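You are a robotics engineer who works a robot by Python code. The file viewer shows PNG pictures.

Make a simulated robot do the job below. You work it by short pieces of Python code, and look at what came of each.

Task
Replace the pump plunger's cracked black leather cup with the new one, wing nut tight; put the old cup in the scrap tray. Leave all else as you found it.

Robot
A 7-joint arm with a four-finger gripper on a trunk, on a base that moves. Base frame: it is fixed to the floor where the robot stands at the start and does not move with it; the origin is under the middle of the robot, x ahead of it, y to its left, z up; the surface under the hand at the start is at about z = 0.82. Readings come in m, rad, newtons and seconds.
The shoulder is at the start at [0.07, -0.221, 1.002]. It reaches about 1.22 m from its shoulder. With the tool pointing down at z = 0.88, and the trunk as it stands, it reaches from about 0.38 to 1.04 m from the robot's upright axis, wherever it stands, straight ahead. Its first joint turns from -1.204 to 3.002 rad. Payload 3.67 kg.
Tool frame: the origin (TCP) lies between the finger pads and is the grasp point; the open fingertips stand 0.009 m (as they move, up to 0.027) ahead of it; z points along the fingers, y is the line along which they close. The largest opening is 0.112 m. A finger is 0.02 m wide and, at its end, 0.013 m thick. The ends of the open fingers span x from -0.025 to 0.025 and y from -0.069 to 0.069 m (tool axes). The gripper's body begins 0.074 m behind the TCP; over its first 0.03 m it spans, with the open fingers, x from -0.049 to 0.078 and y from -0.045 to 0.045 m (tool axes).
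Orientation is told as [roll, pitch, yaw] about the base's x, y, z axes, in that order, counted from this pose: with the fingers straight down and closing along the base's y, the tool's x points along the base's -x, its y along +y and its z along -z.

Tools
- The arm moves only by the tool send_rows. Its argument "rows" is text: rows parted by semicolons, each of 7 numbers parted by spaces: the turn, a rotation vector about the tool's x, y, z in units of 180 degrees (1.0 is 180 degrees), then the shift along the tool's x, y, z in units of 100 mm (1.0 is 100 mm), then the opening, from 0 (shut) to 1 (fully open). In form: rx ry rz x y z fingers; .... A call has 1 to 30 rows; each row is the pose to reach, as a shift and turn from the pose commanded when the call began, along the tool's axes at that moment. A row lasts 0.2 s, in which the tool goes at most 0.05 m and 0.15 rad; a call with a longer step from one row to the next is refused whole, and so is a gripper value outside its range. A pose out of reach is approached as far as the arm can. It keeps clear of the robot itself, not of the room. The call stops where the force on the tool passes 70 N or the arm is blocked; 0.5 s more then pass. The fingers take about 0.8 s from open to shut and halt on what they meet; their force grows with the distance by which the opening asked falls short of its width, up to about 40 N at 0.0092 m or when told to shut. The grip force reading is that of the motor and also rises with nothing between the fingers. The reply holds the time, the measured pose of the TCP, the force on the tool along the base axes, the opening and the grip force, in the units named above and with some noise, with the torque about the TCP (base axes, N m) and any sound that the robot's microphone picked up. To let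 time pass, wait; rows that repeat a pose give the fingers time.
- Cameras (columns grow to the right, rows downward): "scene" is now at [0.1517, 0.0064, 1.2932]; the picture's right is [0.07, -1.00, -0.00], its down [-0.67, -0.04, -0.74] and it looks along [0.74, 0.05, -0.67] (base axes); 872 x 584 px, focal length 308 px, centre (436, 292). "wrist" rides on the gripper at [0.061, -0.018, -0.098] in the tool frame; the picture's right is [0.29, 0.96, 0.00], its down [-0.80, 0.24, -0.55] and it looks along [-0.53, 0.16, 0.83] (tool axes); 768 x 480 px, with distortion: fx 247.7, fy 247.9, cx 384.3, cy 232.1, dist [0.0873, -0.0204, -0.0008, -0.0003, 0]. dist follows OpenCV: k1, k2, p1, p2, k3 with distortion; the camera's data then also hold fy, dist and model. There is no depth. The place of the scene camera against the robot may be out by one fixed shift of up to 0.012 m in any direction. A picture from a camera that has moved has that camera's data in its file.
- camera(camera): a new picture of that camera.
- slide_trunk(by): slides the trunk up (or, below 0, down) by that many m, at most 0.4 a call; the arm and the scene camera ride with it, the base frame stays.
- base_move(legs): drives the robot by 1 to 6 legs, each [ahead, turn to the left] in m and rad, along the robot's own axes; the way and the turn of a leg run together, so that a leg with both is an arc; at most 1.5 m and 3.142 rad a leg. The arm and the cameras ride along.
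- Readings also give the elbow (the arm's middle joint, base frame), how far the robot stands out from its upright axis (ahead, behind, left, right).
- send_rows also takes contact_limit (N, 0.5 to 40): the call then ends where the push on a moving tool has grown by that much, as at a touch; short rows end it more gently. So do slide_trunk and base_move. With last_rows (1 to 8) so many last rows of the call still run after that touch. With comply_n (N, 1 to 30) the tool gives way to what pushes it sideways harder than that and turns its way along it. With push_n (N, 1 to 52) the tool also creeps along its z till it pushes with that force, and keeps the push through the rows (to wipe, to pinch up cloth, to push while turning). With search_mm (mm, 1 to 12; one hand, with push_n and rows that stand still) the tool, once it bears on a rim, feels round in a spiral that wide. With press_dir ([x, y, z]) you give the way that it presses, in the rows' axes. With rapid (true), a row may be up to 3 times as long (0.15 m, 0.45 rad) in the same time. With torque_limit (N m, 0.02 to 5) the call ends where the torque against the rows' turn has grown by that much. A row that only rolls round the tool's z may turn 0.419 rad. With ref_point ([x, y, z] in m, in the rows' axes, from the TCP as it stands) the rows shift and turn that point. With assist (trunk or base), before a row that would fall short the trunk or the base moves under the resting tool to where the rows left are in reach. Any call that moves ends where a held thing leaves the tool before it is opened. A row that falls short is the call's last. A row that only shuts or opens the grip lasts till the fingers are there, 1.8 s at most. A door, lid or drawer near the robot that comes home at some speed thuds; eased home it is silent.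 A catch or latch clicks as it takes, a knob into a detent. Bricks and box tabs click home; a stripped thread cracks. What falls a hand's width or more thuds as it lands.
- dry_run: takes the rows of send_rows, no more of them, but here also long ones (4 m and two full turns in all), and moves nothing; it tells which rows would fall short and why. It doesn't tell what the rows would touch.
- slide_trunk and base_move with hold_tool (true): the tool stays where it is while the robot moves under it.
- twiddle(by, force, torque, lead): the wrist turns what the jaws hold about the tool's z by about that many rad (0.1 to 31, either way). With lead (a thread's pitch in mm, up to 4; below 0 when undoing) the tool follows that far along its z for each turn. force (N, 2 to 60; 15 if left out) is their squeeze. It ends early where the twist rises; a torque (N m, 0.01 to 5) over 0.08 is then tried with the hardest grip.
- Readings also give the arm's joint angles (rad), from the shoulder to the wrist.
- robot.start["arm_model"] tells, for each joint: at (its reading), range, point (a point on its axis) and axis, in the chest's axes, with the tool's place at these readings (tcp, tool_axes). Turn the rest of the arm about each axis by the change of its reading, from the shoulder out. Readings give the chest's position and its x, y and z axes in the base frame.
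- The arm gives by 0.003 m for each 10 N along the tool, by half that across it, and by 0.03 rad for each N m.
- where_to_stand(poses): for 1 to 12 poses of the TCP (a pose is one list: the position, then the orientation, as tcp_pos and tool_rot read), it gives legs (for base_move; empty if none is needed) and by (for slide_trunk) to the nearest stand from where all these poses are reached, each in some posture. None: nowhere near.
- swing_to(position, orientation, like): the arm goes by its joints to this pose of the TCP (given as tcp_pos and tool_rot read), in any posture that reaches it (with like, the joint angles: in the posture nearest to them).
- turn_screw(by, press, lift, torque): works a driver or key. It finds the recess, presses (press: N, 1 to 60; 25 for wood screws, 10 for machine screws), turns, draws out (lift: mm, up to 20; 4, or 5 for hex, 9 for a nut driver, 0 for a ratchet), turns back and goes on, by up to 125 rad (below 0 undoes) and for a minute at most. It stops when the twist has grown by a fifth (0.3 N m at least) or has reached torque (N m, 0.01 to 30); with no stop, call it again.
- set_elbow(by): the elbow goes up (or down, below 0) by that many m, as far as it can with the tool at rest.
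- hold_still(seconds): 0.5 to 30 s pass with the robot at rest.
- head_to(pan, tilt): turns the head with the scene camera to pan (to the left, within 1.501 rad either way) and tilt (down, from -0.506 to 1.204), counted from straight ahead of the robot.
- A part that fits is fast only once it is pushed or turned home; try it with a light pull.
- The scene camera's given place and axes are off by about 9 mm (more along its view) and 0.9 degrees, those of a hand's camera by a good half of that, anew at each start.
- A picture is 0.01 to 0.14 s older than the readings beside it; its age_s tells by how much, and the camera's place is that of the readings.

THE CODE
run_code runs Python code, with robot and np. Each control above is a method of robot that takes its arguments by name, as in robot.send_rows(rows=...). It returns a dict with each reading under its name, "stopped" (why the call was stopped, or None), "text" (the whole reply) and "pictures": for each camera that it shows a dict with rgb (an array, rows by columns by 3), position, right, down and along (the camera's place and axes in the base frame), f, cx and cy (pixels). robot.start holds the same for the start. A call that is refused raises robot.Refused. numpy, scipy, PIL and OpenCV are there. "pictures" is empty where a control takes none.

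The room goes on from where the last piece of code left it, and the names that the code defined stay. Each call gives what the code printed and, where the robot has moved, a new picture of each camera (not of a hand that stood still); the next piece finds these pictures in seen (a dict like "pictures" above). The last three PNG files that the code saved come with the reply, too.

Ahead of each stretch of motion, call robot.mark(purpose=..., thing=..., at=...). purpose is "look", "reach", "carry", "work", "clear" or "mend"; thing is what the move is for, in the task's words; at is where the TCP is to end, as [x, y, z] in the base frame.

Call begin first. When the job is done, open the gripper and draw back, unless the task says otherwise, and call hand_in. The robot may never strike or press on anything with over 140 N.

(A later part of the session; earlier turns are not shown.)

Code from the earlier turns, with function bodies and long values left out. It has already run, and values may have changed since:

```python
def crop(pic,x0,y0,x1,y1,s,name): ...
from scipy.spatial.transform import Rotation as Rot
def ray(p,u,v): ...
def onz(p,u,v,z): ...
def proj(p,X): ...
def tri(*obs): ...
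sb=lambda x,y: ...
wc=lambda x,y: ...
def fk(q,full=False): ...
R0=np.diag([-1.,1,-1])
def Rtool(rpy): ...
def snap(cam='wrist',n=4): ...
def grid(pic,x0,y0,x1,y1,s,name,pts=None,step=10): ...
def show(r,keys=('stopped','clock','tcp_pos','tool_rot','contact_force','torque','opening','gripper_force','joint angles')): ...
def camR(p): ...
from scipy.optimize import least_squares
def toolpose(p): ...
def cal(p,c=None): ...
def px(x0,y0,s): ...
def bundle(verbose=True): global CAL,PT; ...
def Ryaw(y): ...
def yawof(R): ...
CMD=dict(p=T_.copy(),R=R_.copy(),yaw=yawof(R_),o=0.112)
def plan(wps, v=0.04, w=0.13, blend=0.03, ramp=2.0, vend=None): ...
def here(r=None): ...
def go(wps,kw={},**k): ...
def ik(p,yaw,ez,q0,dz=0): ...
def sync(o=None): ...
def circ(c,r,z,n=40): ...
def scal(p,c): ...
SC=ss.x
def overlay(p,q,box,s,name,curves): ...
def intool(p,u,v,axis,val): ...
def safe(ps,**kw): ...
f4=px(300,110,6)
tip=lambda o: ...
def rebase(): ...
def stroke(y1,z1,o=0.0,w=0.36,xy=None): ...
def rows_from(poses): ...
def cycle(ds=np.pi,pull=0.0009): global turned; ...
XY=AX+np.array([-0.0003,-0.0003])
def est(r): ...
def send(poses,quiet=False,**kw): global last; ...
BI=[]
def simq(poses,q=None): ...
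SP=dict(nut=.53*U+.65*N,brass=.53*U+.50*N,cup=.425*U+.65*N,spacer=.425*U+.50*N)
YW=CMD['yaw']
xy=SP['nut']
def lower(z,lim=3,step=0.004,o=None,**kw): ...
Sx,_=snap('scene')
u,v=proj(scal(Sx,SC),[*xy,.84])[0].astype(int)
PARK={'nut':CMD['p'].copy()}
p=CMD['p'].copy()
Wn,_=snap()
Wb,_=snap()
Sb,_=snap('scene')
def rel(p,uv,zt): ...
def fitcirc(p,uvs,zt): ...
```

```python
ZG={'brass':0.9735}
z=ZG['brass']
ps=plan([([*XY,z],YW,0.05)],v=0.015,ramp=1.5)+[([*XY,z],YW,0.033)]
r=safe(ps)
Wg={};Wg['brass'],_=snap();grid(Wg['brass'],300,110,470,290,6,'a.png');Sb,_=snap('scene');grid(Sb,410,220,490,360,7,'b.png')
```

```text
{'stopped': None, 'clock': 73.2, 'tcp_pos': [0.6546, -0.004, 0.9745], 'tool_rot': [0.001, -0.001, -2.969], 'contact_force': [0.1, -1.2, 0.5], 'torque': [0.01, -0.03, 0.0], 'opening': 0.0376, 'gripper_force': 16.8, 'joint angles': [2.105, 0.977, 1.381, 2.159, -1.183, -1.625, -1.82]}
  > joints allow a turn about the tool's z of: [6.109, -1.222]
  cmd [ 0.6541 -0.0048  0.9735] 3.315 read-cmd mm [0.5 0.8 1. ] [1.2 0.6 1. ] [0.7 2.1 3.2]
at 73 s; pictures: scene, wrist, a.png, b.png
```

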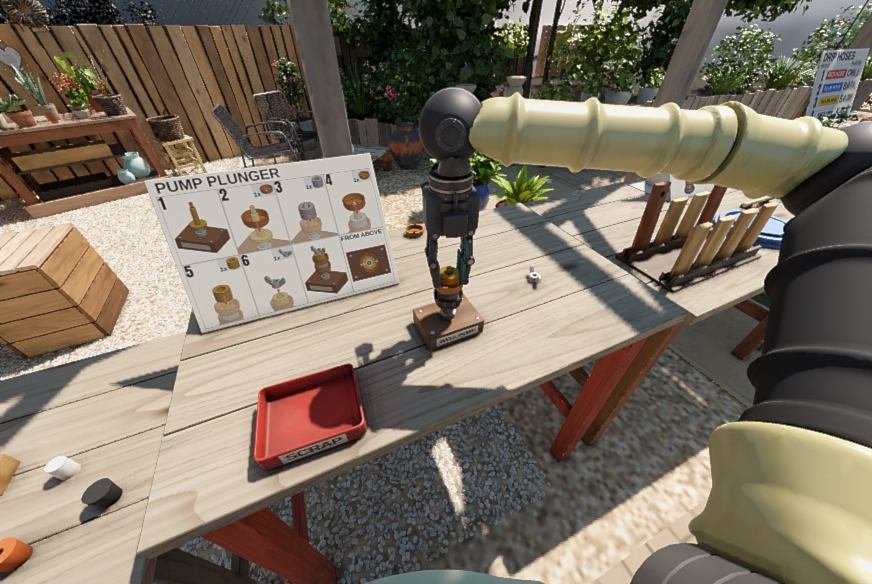

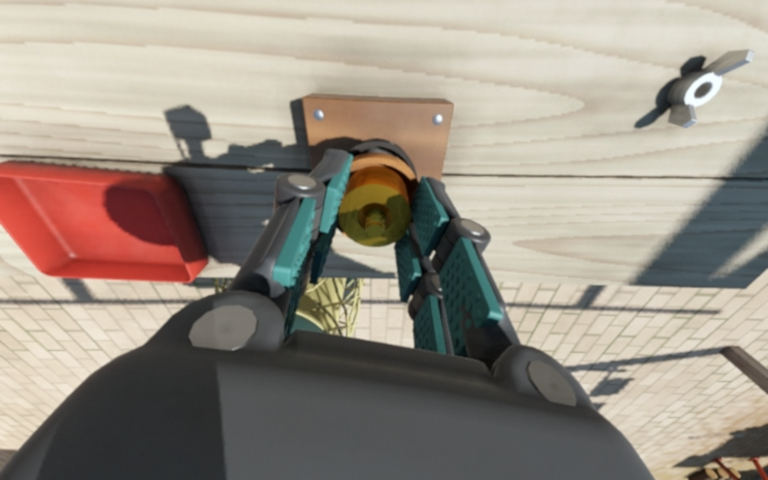

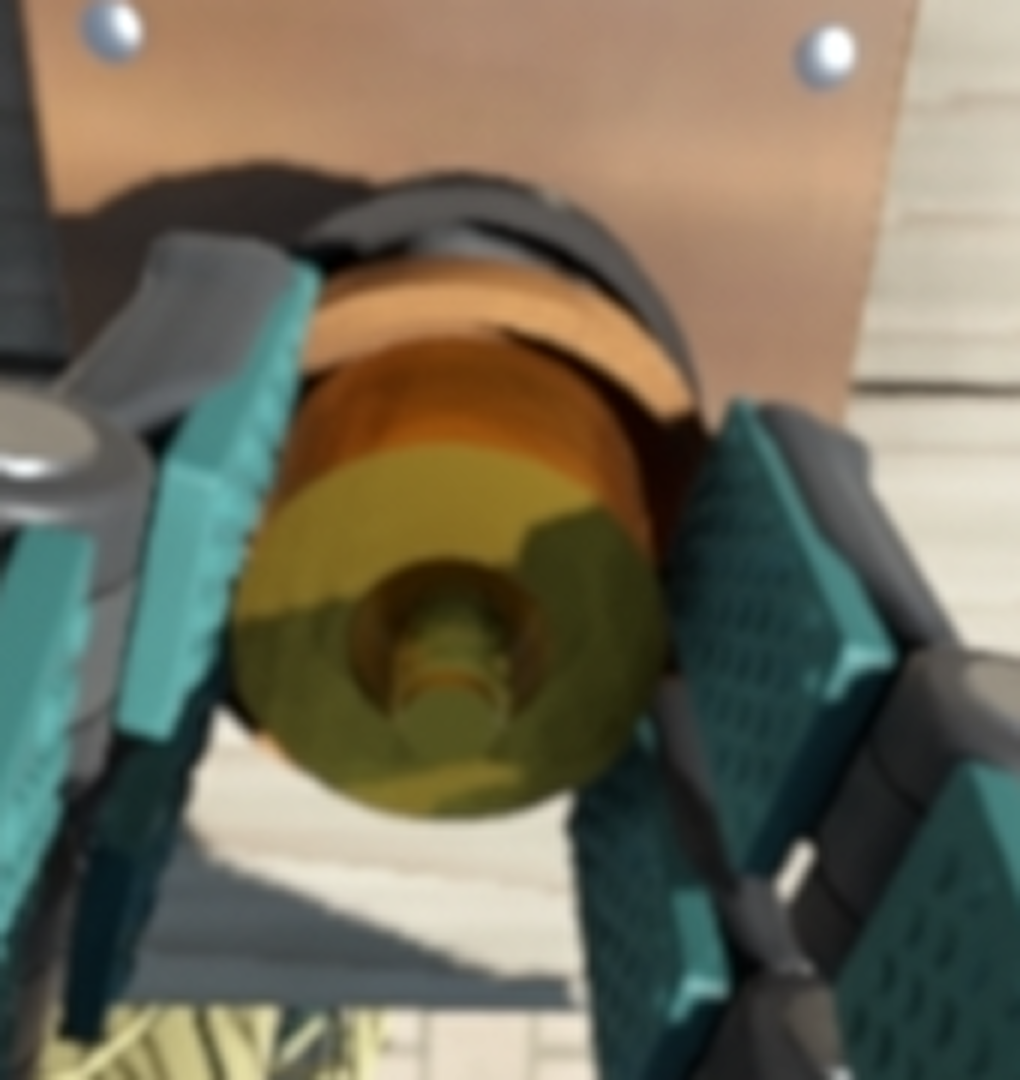

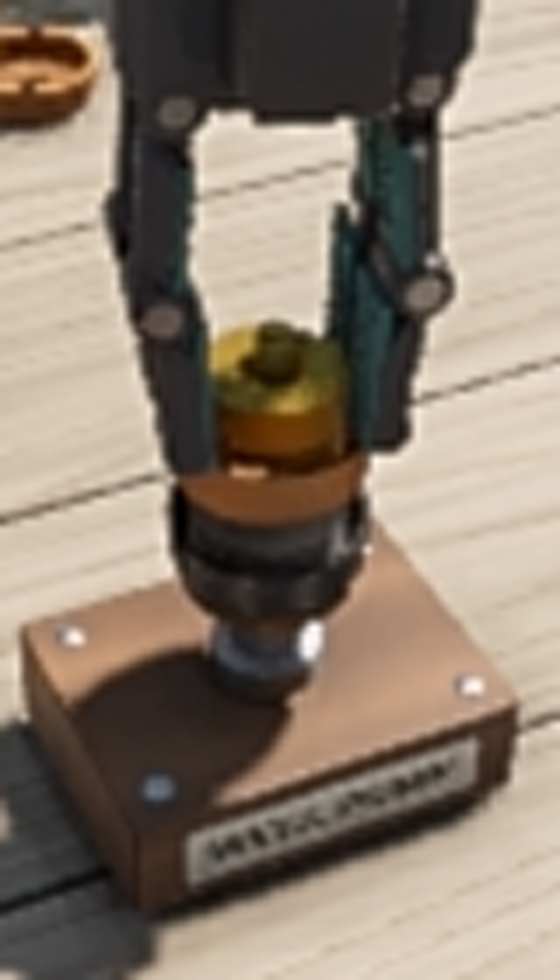

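```python
def carry_off(name,zup,zpre,o):
    xy=SP[name]
    r=safe(plan([([*XY,zup+0.018],YW,o),([*(XY*.5+xy*.5),zup+0.012],YW,o),([*xy,zpre+0.07],YW,o),([*xy,zpre],YW,o)],blend=[0.018,0.05,0.04],v=0.034,ramp=3))
    return r
robot.mark(purpose='carry',thing='brass sleeve',at=[*SP['brass'],0.863])
r=carry_off('brass',1.026,0.875,0.033)
if r['stopped'] is None and r['opening']>0.036:
    r=lower(0.852,2.5,0.003)
Wx,_=snap();grid(Wx,300,110,470,290,6,'a.png');Sb,_=snap('scene');grid(Sb,410,220,490,360,7,'b.png')
```

```text
{'stopped': None, 'clock': 76.9, 'tcp_pos': [0.6745, -0.2769, 0.8753], 'tool_rot': [0.001, -0.001, -2.969], 'contact_force': [0.0, 0.0, -2.7], 'torque': [0.0, 0.0, -0.02], 'opening': 0.0376, 'gripper_force': 16.2, 'joint angles': [2.117, 1.557, 1.25, 2.229, -1.426, -1.747, -2.3]}
  > joints allow a turn about the tool's z of: [5.236, -0.698]
  cmd [ 0.6733 -0.2784  0.875 ] 3.315 read-cmd mm [1.2 1.5 0.3] [ 1.7  0.2 -0.8] [3.1 1.3 0.7]
{'stopped': "stopped in row 7: the force on the tool changed by as much as was asked; the commanded pose now lies on the row's line, as far along as the tool got", 'clock': 78.7, 'tcp_pos': [0.6754, -0.2779, 0.8619], 'tool_rot': [0.001, -0.001, -2.969], 'contact_force': [0.8, 0.1, 1.6], 'torque': [0.01, -0.05, 0.01], 'opening': 0.0376, 'gripper_force': 17.1, 'joint angles': [2.107, 1.562, 1.23, 2.236, -1.447, -1.724, -2.302]}
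  > joints allow a turn about the tool's z of: [5.236, -0.698]
  > stopped in row 7: the force on the tool changed by as much as was asked; the commanded pose now lies on the row's line, as far along as the tool got
  cmd [ 0.6733 -0.2784  0.8605] 3.315 read-cmd mm [2.1 0.5 1.4] [0.7 0.9 0.4] [2.9 2.1 1.3]
at 79 s; pictures: scene, wrist, a.png, b.png
```

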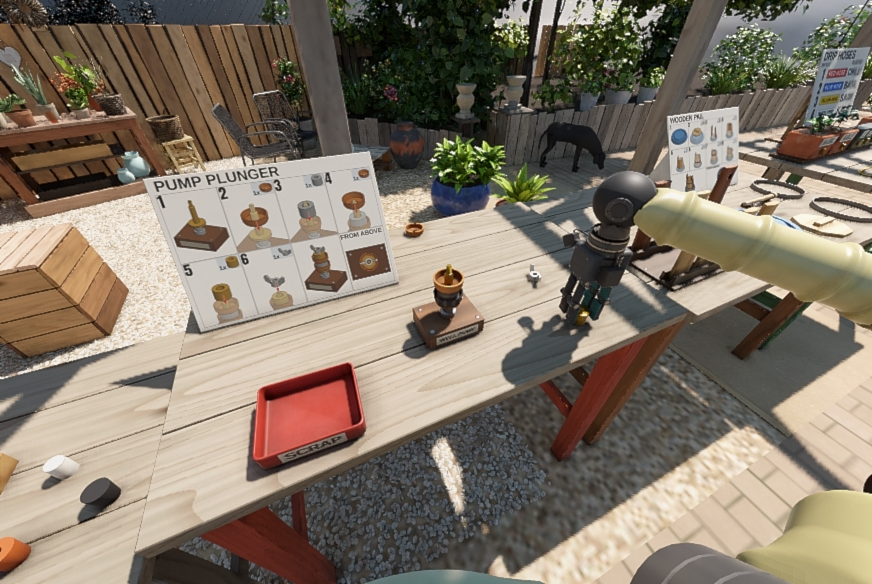

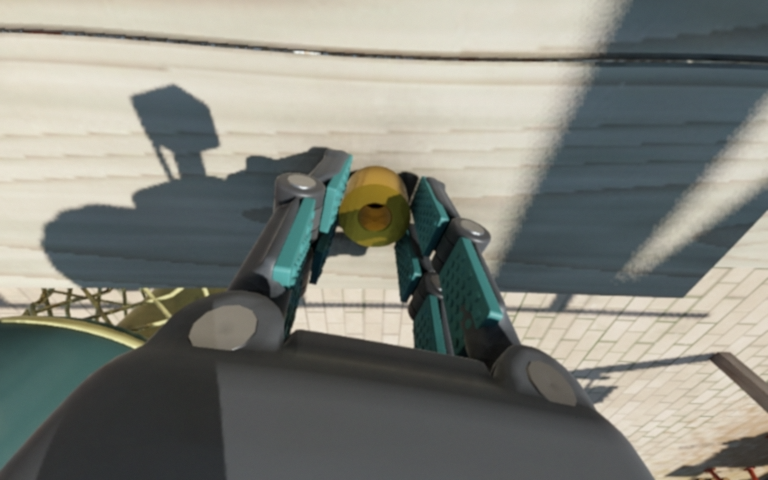

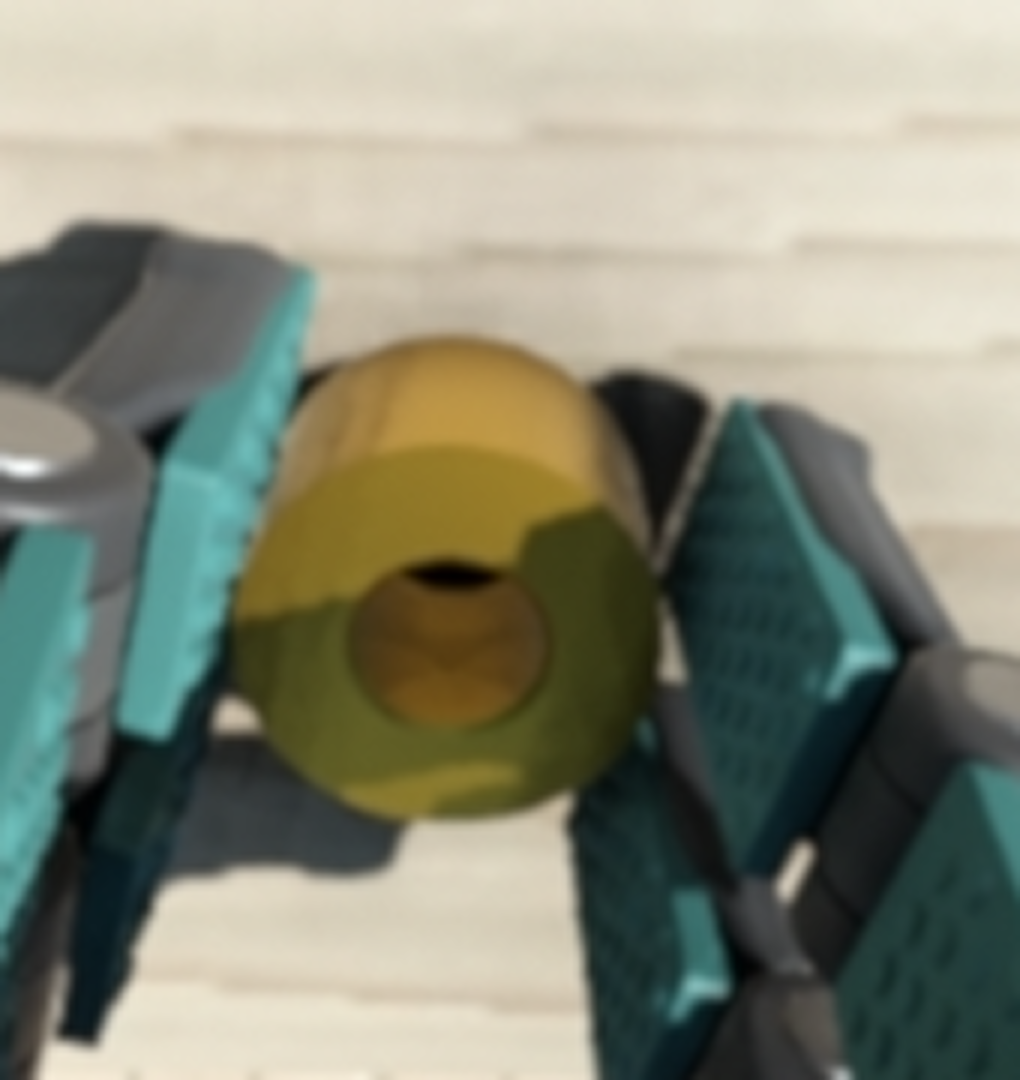

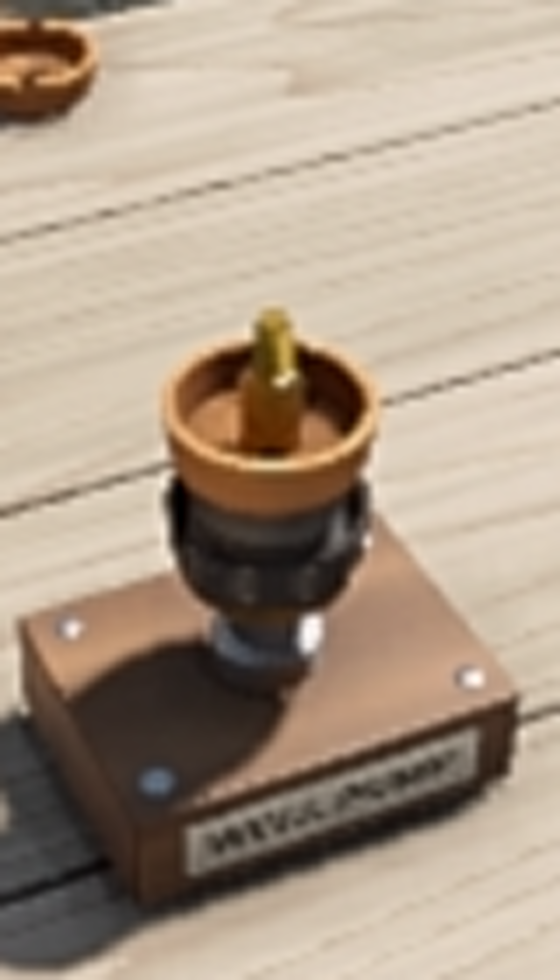

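```python
def release_to(name,o1,zback,oback,what,zat):
    p=CMD['p'].copy();PARK[name]=p
    robot.mark(purpose='clear',thing={'brass':'brass sleeve','cup':'upper cup','spacer':'spacer'}[name],at=list(p+[0,0,.03]))
    r=safe([(p,YW,o1-0.008),(p+[0,0,.001],YW,o1)],quiet=True)
    robot.mark(purpose='reach',thing=what,at=[*XY,zat])
    return safe(plan([([*p[:2],0.95],YW,o1+0.004),([*(XY*.6+p[:2]*.4),1.02],YW,oback),([*XY,1.018],YW,oback),([*XY,zback],YW,oback)],blend=0.045,ramp=2.5))
r=release_to('brass',0.052,0.99,0.074,'upper cup',0.958)
Wc,_=snap();grid(Wc,300,110,470,290,6,'a.png');Sb,_=snap('scene');grid(Sb,410,220,490,360,7,'b.png')
```

```text
{'stopped': None, 'clock': 83.4, 'tcp_pos': [0.6556, -0.0031, 0.9914], 'tool_rot': [0.0, -0.002, -2.967], 'contact_force': [0.7, -0.4, -0.1], 'torque': [0.0, 0.02, 0.04], 'opening': 0.0742, 'gripper_force': 0.2, 'joint angles': [2.164, 0.965, 1.349, 2.142, -1.145, -1.623, -1.838]}
  > joints allow a turn about the tool's z of: [5.585, -1.222]
  cmd [ 0.6541 -0.0048  0.99  ] 3.315 read-cmd mm [1.5 1.7 1.4] [1.  2.  0.3] [1.  2.6 3.5]
at 83 s; pictures: scene, wrist, a.png, b.png
```

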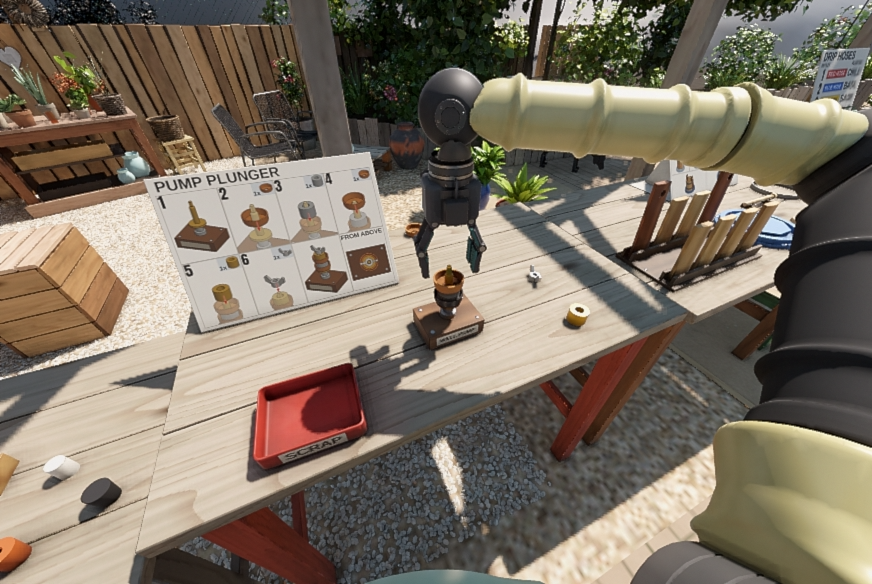

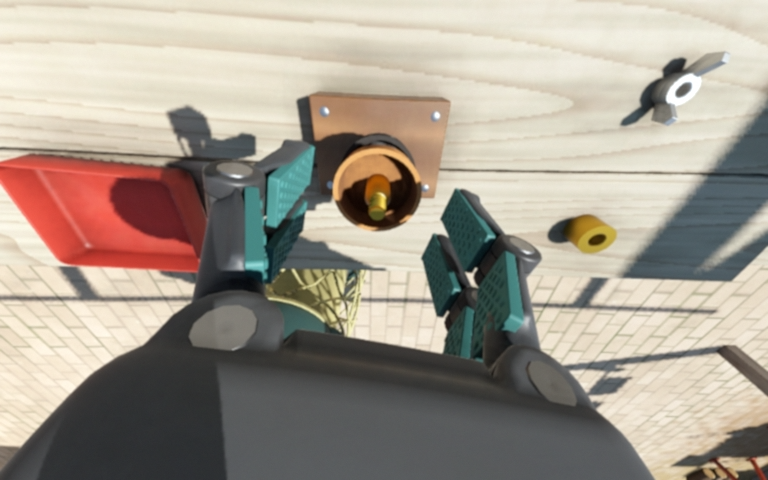

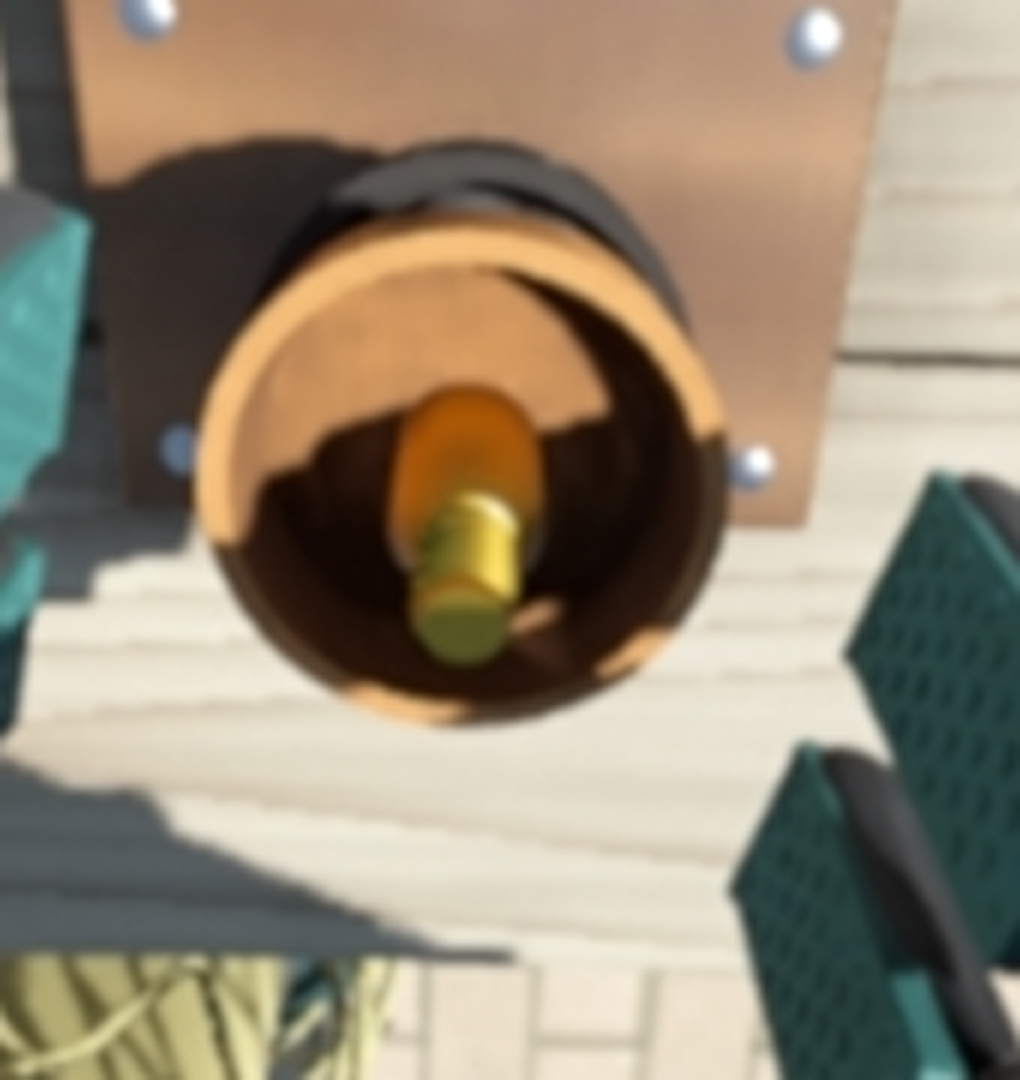

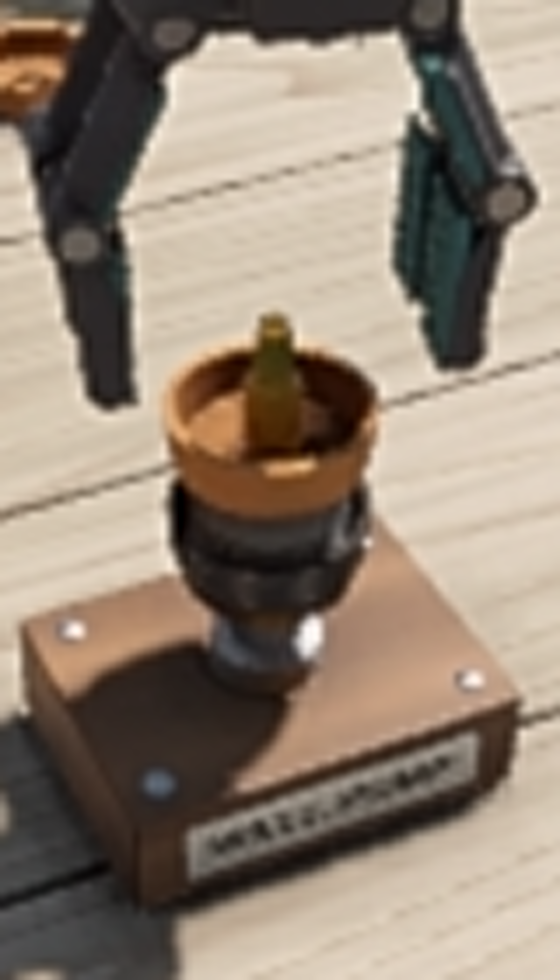

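```python
print('stud',rel(Wc,f4(462,628),.991-.9715))
for z in(.946,.9445,.943):print('cup',z,fitcirc(Wc,[f4(*a) for a in((462,224),(196,480),(731,480),(462,727),(275,290),(650,290),(280,655),(655,655))],.991-z))
print('rod',fitcirc(Wc,[f4(*a) for a in((468,388),(399,445),(540,450),(420,406),(520,410))],.991-.9316))
print('brass on table',onz(cal(Wc),597,240,.8196+.028),PARK['brass'],'nut',onz(cal(Wc),683,90,.8325))
```

```text
stud [-0.0007  0.0013  0.0195]
cup 0.946 (array([0.0006, 0.0008, 0.0285]), np.float64(0.00029982876848956563))
cup 0.9445 (array([-0.0001,  0.001 ,  0.0288]), np.float64(0.00030289066255023006))
cup 0.943 (array([-0.0007,  0.0011,  0.0291]), np.float64(0.00030595256599474235))
rod (array([-0.0004,  0.0013,  0.0082]), np.float64(5.92610751928551e-05))
brass on table [ 0.6734 -0.275   0.8476] [ 0.6733 -0.2784  0.8605] nut [ 0.8107 -0.2206  0.8325]
at 83 s; pictures: none, as the robot has not moved
```

```python
def correct(dx,dy):
    # the rod is seen at (dx,dy) in the tool while I believe to be on its axis
    d=CMD['R']@np.array([dx,dy,0]);CMD['p']=np.array([XY[0]-d[0],XY[1]-d[1],CMD['p'][2]]);BI.clear()
correct(-0.0003,0.0011)
ZG['cup']=z=0.9575
r=safe(plan([([*XY,z],YW,0.068)],v=0.015,ramp=1.5)+[([*XY,z],YW,0.052)])
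Wg['cup'],_=snap();grid(Wg['cup'],300,110,470,290,6,'a.png');Sb,_=snap('scene');grid(Sb,410,220,490,360,7,'b.png')
```

```text
{'stopped': None, 'clock': 85.1, 'tcp_pos': [0.6542, -0.0046, 0.9582], 'tool_rot': [0.0, -0.002, -2.967], 'contact_force': [-0.5, -0.3, 0.6], 'torque': [-0.04, -0.03, 0.0], 'opening': 0.0551, 'gripper_force': 9.6, 'joint angles': [2.131, 0.977, 1.326, 2.171, -1.19, -1.588, -1.829]}
  > joints allow a turn about the tool's z of: [6.283, -1.222]
  cmd [ 0.6541 -0.0048  0.9575] 3.315 read-cmd mm [0.1 0.2 0.7] [0.1 0.1 0.7] [ 1.  -1.5  2.2]
at 85 s; pictures: scene, wrist, a.png, b.png
```

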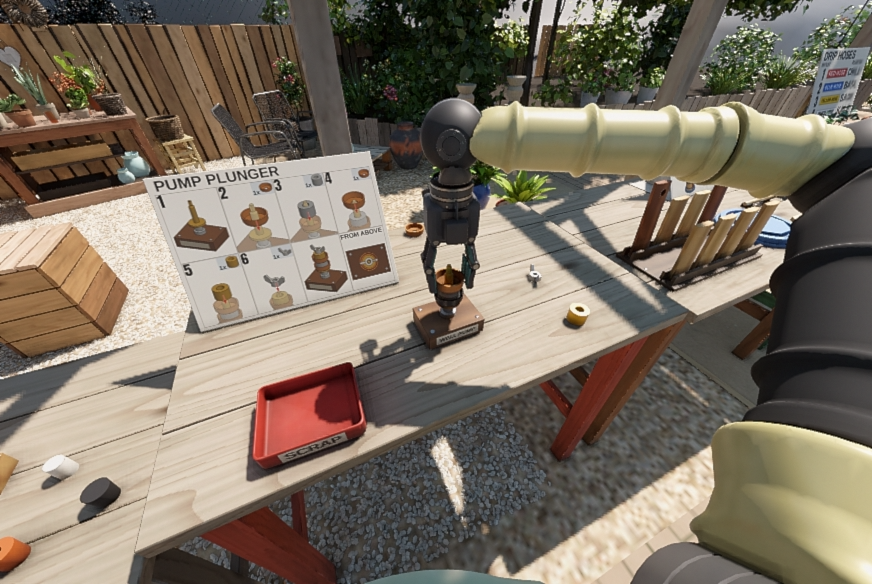

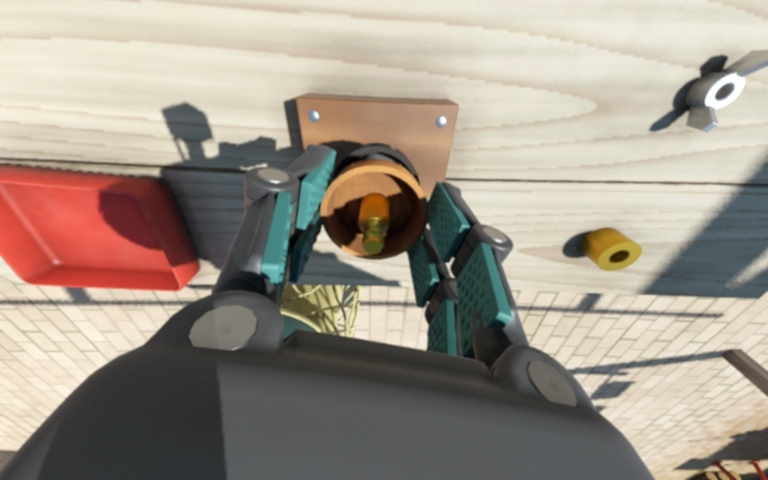

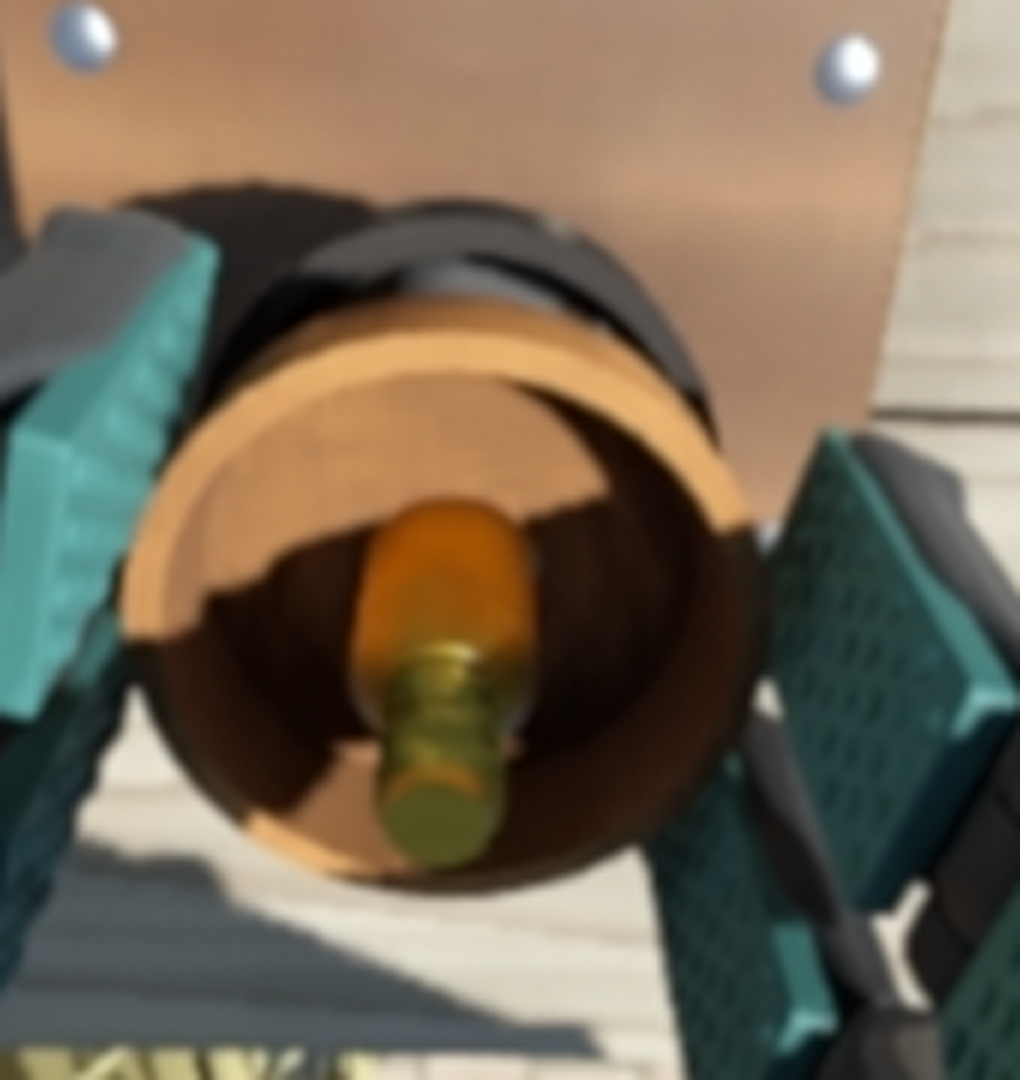

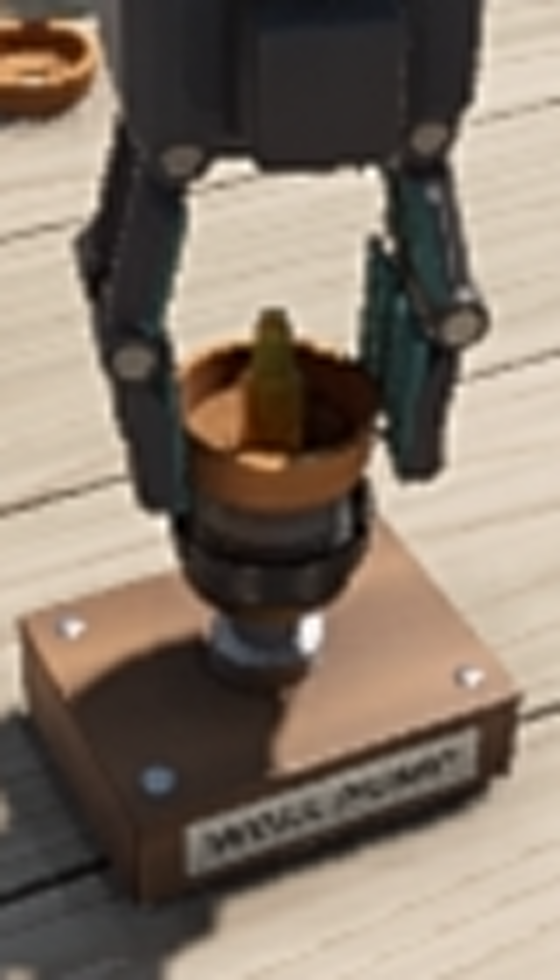

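```python
robot.mark(purpose='carry',thing='upper cup',at=[*SP['cup'],0.85])
OC=0.0488
r=safe([([*XY,z+d],YW,OC) for d in(0.002,0.007,0.012,0.017,0.022,0.027,0.032)],contact_limit=8)
if r['stopped'] is None:
    r=carry_off('cup',1.012,0.862,OC)
    if r['stopped'] is None and r['opening']>0.053: r=lower(0.842,2.5,0.003)
Wx,_=snap();grid(Wx,300,110,470,290,6,'a.png');Sb,_=snap('scene');grid(Sb,410,220,530,360,7,'b.png')
```

```text
{'stopped': None, 'clock': 86.9, 'tcp_pos': [0.6547, -0.0046, 0.992], 'tool_rot': [-0.002, -0.002, -2.967], 'contact_force': [-0.5, -0.7, -0.3], 'torque': [-0.02, -0.04, 0.0], 'opening': 0.0551, 'gripper_force': 22.1, 'joint angles': [2.173, 0.969, 1.34, 2.143, -1.141, -1.621, -1.841]}
  > joints allow a turn about the tool's z of: [5.585, -1.222]
  cmd [ 0.6541 -0.0048  0.9895] 3.315 read-cmd mm [0.6 0.2 2.5] [ 0.1 -0.2  1.2] [ 0.9 -2.1  2.3]
{'stopped': None, 'clock': 89.9, 'tcp_pos': [0.7676, -0.121, 0.8631], 'tool_rot': [0.0, -0.002, -2.967], 'contact_force': [0.2, -1.6, -0.5], 'torque': [0.01, 0.01, 0.01], 'opening': 0.0551, 'gripper_force': 22.0, 'joint angles': [2.009, 1.164, 1.23, 2.032, -1.389, -1.555, -2.152]}
  > joints allow a turn about the tool's z of: [5.061, -0.873]
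  cmd [ 0.7671 -0.1211  0.862 ] 3.315 read-cmd mm [0.5 0.1 1.1] [ 0.1 -0.8  1.2] [ 0.4 -1.   1.9]
{'stopped': "stopped in row 6: the force on the tool changed by as much as was asked; the commanded pose now lies on the row's line, as far along as the tool got", 'clock': 91.7, 'tcp_pos': [0.7687, -0.1201, 0.8499], 'tool_rot': [0.0, -0.002, -2.967], 'contact_force': [0.3, 0.1, 0.8], 'torque': [-0.03, -0.02, 0.01], 'opening': 0.0548, 'gripper_force': 22.2, 'joint angles': [1.998, 1.164, 1.215, 2.035, -1.405, -1.536, -2.15]}
  > joints allow a turn about the tool's z of: [5.061, -0.873]
  > stopped in row 6: the force on the tool changed by as much as was asked; the commanded pose now lies on the row's line, as far along as the tool got
  cmd [ 0.7671 -0.1211  0.8485] 3.315 read-cmd mm [1.7 1.  1.4] [0.8 0.4 1.4] [ 1.  -1.2  1.8]
at 92 s; pictures: scene, wrist, a.png, b.png
```

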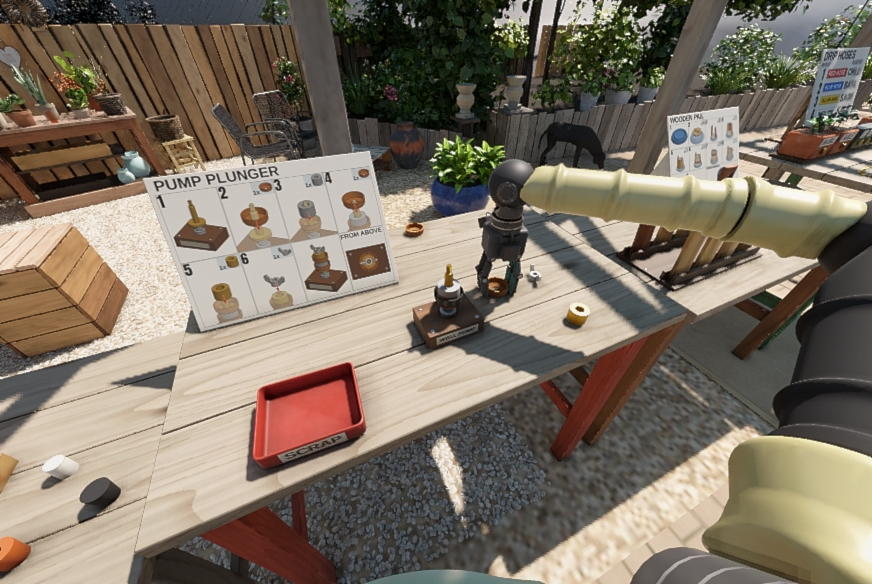

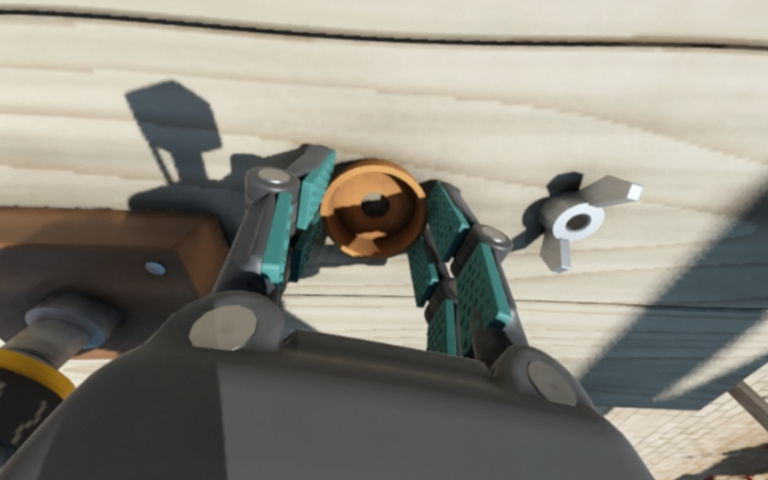

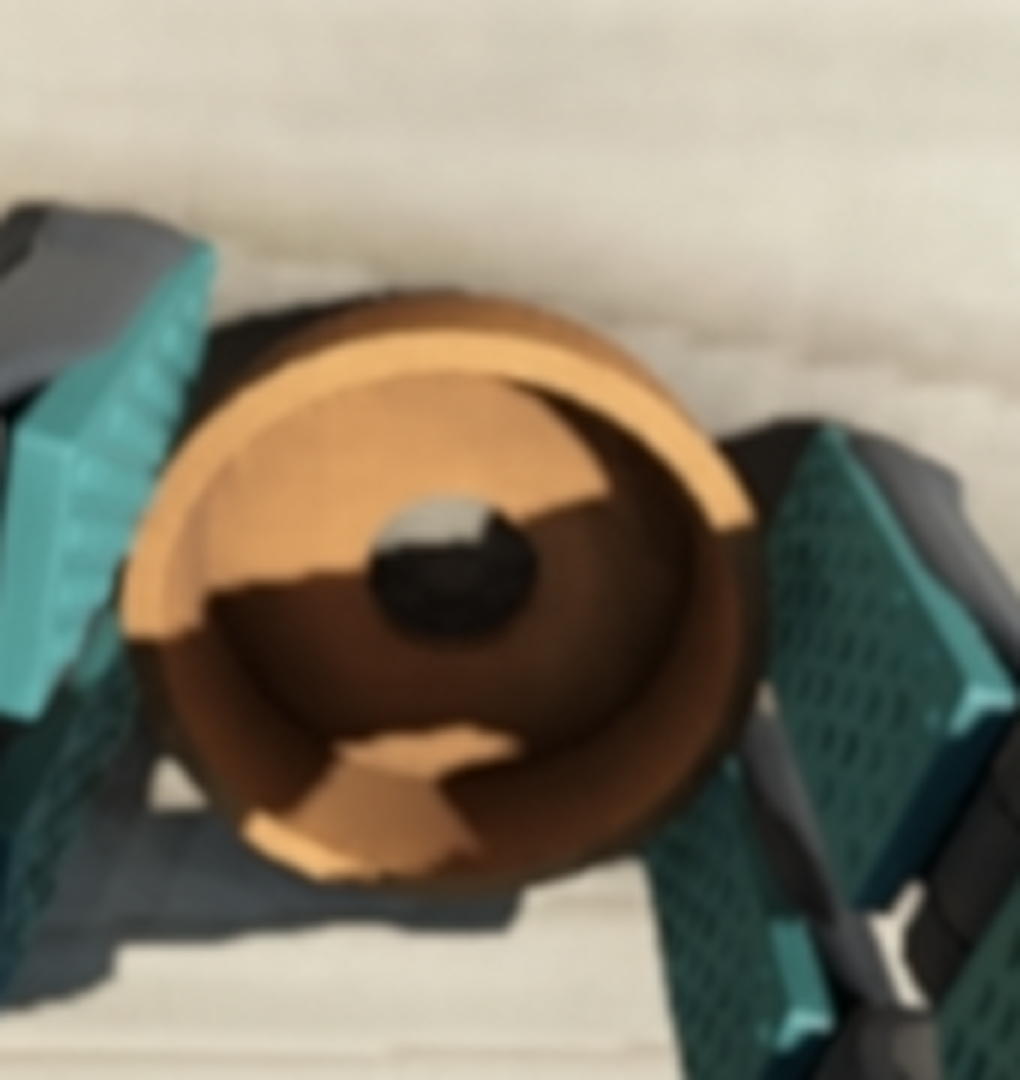

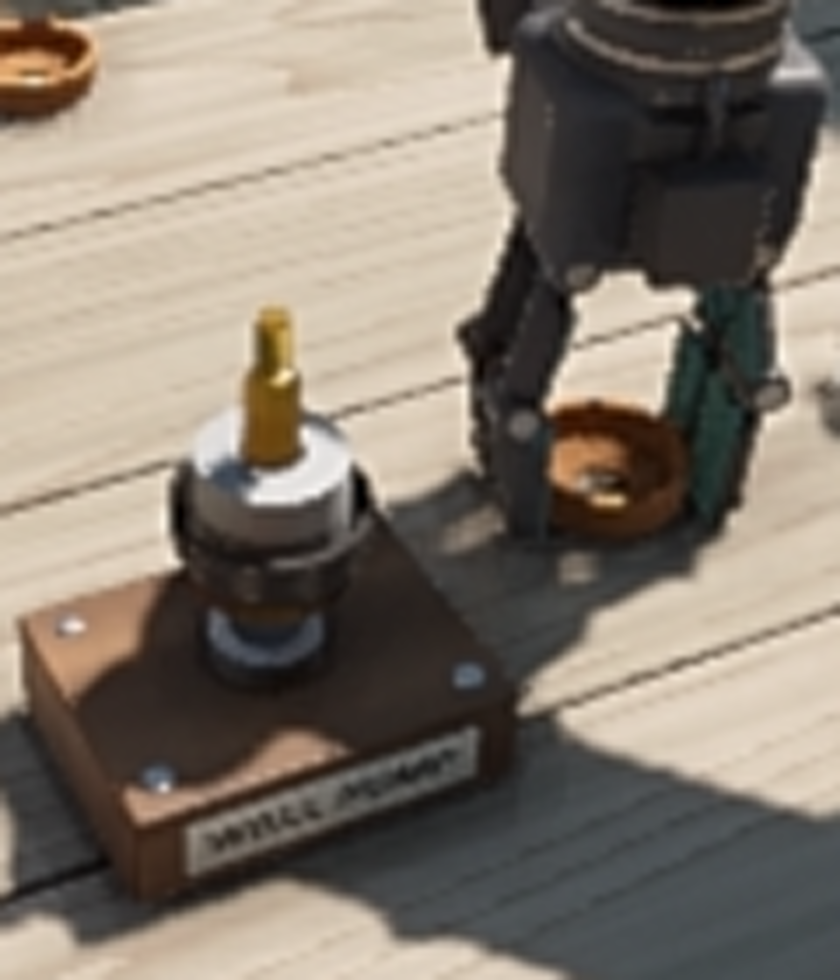

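```python
r=release_to('cup',0.070,0.985,0.062,'spacer',0.942)
Ws,_=snap();grid(Ws,300,110,470,290,6,'a.png');Sb,_=snap('scene');grid(Sb,410,220,490,360,7,'b.png')
```

```text
{'stopped': None, 'clock': 95.7, 'tcp_pos': [0.6562, -0.0045, 0.9875], 'tool_rot': [0.003, 0.001, -2.968], 'contact_force': [0.5, 0.1, 0.2], 'torque': [0.01, 0.01, 0.03], 'opening': 0.0622, 'gripper_force': 0.0, 'joint angles': [2.175, 0.967, 1.333, 2.145, -1.148, -1.616, -1.841]}
  > joints allow a turn about the tool's z of: [5.585, -1.222]
  cmd [ 0.6541 -0.0048  0.985 ] 3.315 read-cmd mm [2.1 0.3 2.5] [0.4 1.1 1.6] [1.4 0.1 1.9]
at 96 s; pictures: scene, wrist, a.png, b.png
```

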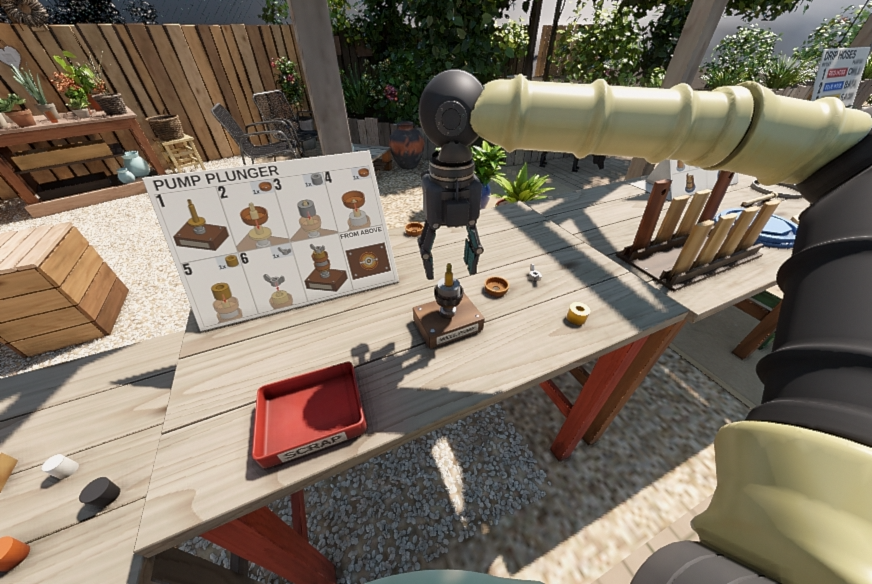

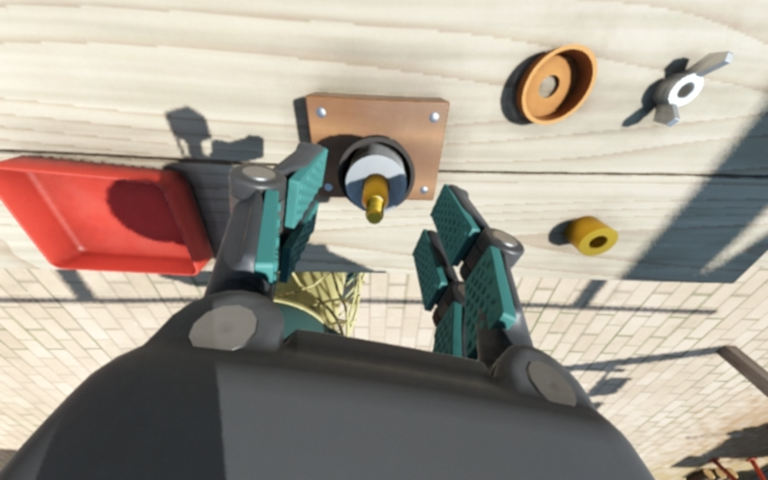

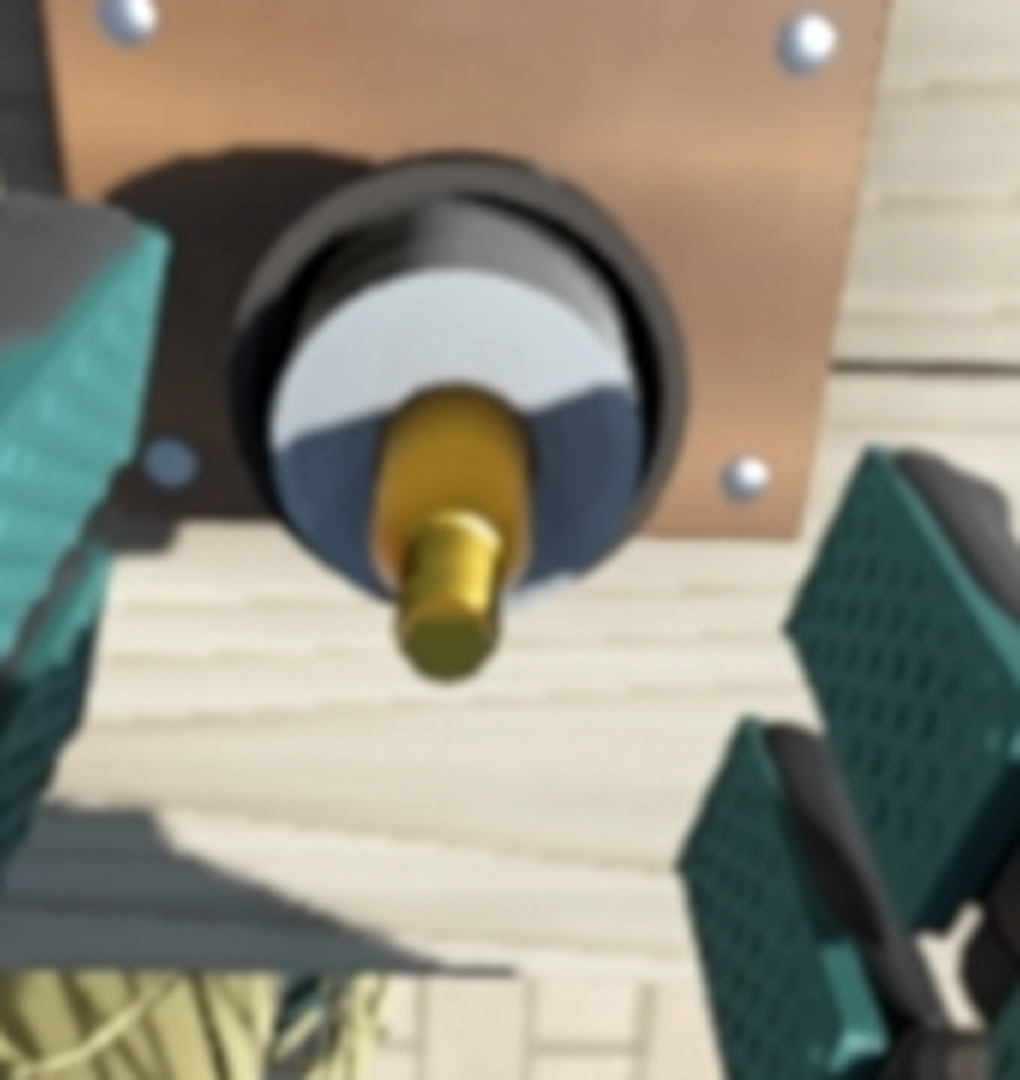

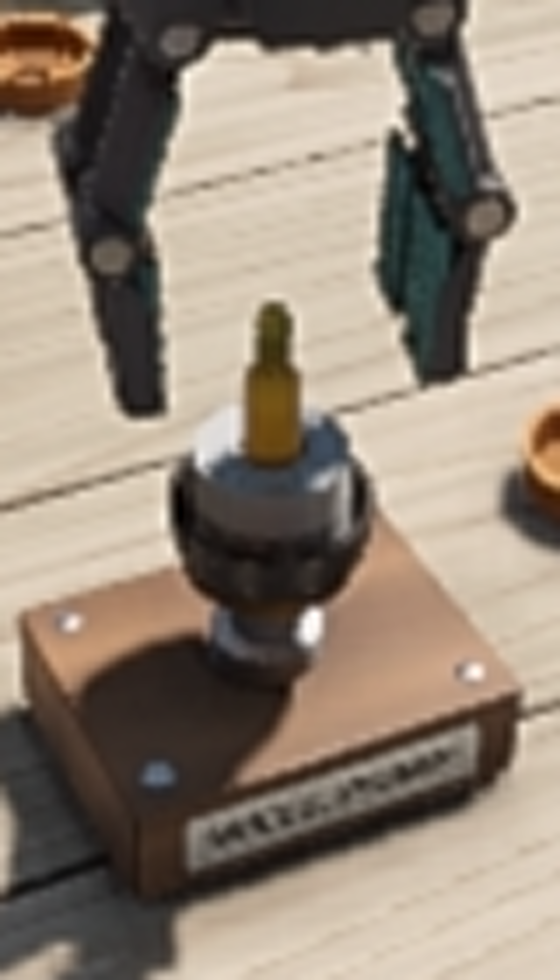

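```python
zc=.9865
print('stud',rel(Ws,f4(446,647),zc-.9715))
for z in(.928,.9265):print('spacer',z,fitcirc(Ws,[f4(*a) for a in((455,268),(270,440),(642,445),(570,580),(325,315),(590,318))],zc-z))
for z in(.913,.911,.909):print('black',z,fitcirc(Ws,[f4(*a) for a in((460,158),(229,380),(690,395),(290,232),(630,232),(640,530),(270,530))],zc-z))
print('ref stud',rel(Wg['cup'],f4(441,822),.9585-.9715),rel(Wg['brass'],f4(449,724),.9745-.9715))
```

```text
stud [-0.0006 -0.0002  0.015 ]
spacer 0.928 (array([-0.    , -0.0002,  0.021 ]), np.float64(0.0003072840273522226))
spacer 0.9265 (array([-0.0006, -0.0001,  0.0212]), np.float64(0.0003101579261791179))
black 0.913 (array([-0.0005, -0.0002,  0.0285]), np.float64(0.0008161172083898521))
black 0.911 (array([-0.0012, -0.    ,  0.0289]), np.float64(0.0008254238669761528))
black 0.909 (array([-0.002 ,  0.0001,  0.0292]), np.float64(0.000834730477261722))
ref stud [ 0.0006 -0.0001 -0.013 ] [-0.0009  0.0005  0.003 ]
at 96 s; pictures: none, as the robot has not moved
```

```python
correct(-0.0003,-0.0001)
ZG['spacer']=z=0.9415;OS=0.035
r=safe(plan([([*XY,z],YW,0.053)],v=0.018,ramp=1.5)+[([*XY,z],YW,OS)])
Wg['spacer'],_=snap();grid(Wg['spacer'],300,110,470,290,6,'a.png');Sb,_=snap('scene');grid(Sb,410,220,490,360,7,'b.png')
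```

```text
{'stopped': None, 'clock': 97.5, 'tcp_pos': [0.6555, -0.0049, 0.9425], 'tool_rot': [0.001, -0.001, -2.968], 'contact_force': [0.4, -0.4, 1.1], 'torque': [-0.08, -0.05, 0.02], 'opening': 0.0403, 'gripper_force': 23.9, 'joint angles': [2.121, 0.981, 1.309, 2.183, -1.213, -1.566, -1.826]}
  > joints allow a turn about the tool's z of: [6.283, -1.222]
  cmd [ 0.6541 -0.0048  0.9415] 3.315 read-cmd mm [ 1.4 -0.1  1. ] [-0.4  0.5  0.6] [1.5 1.3 3.2]
at 98 s; pictures: scene, wrist, a.png, b.png
```

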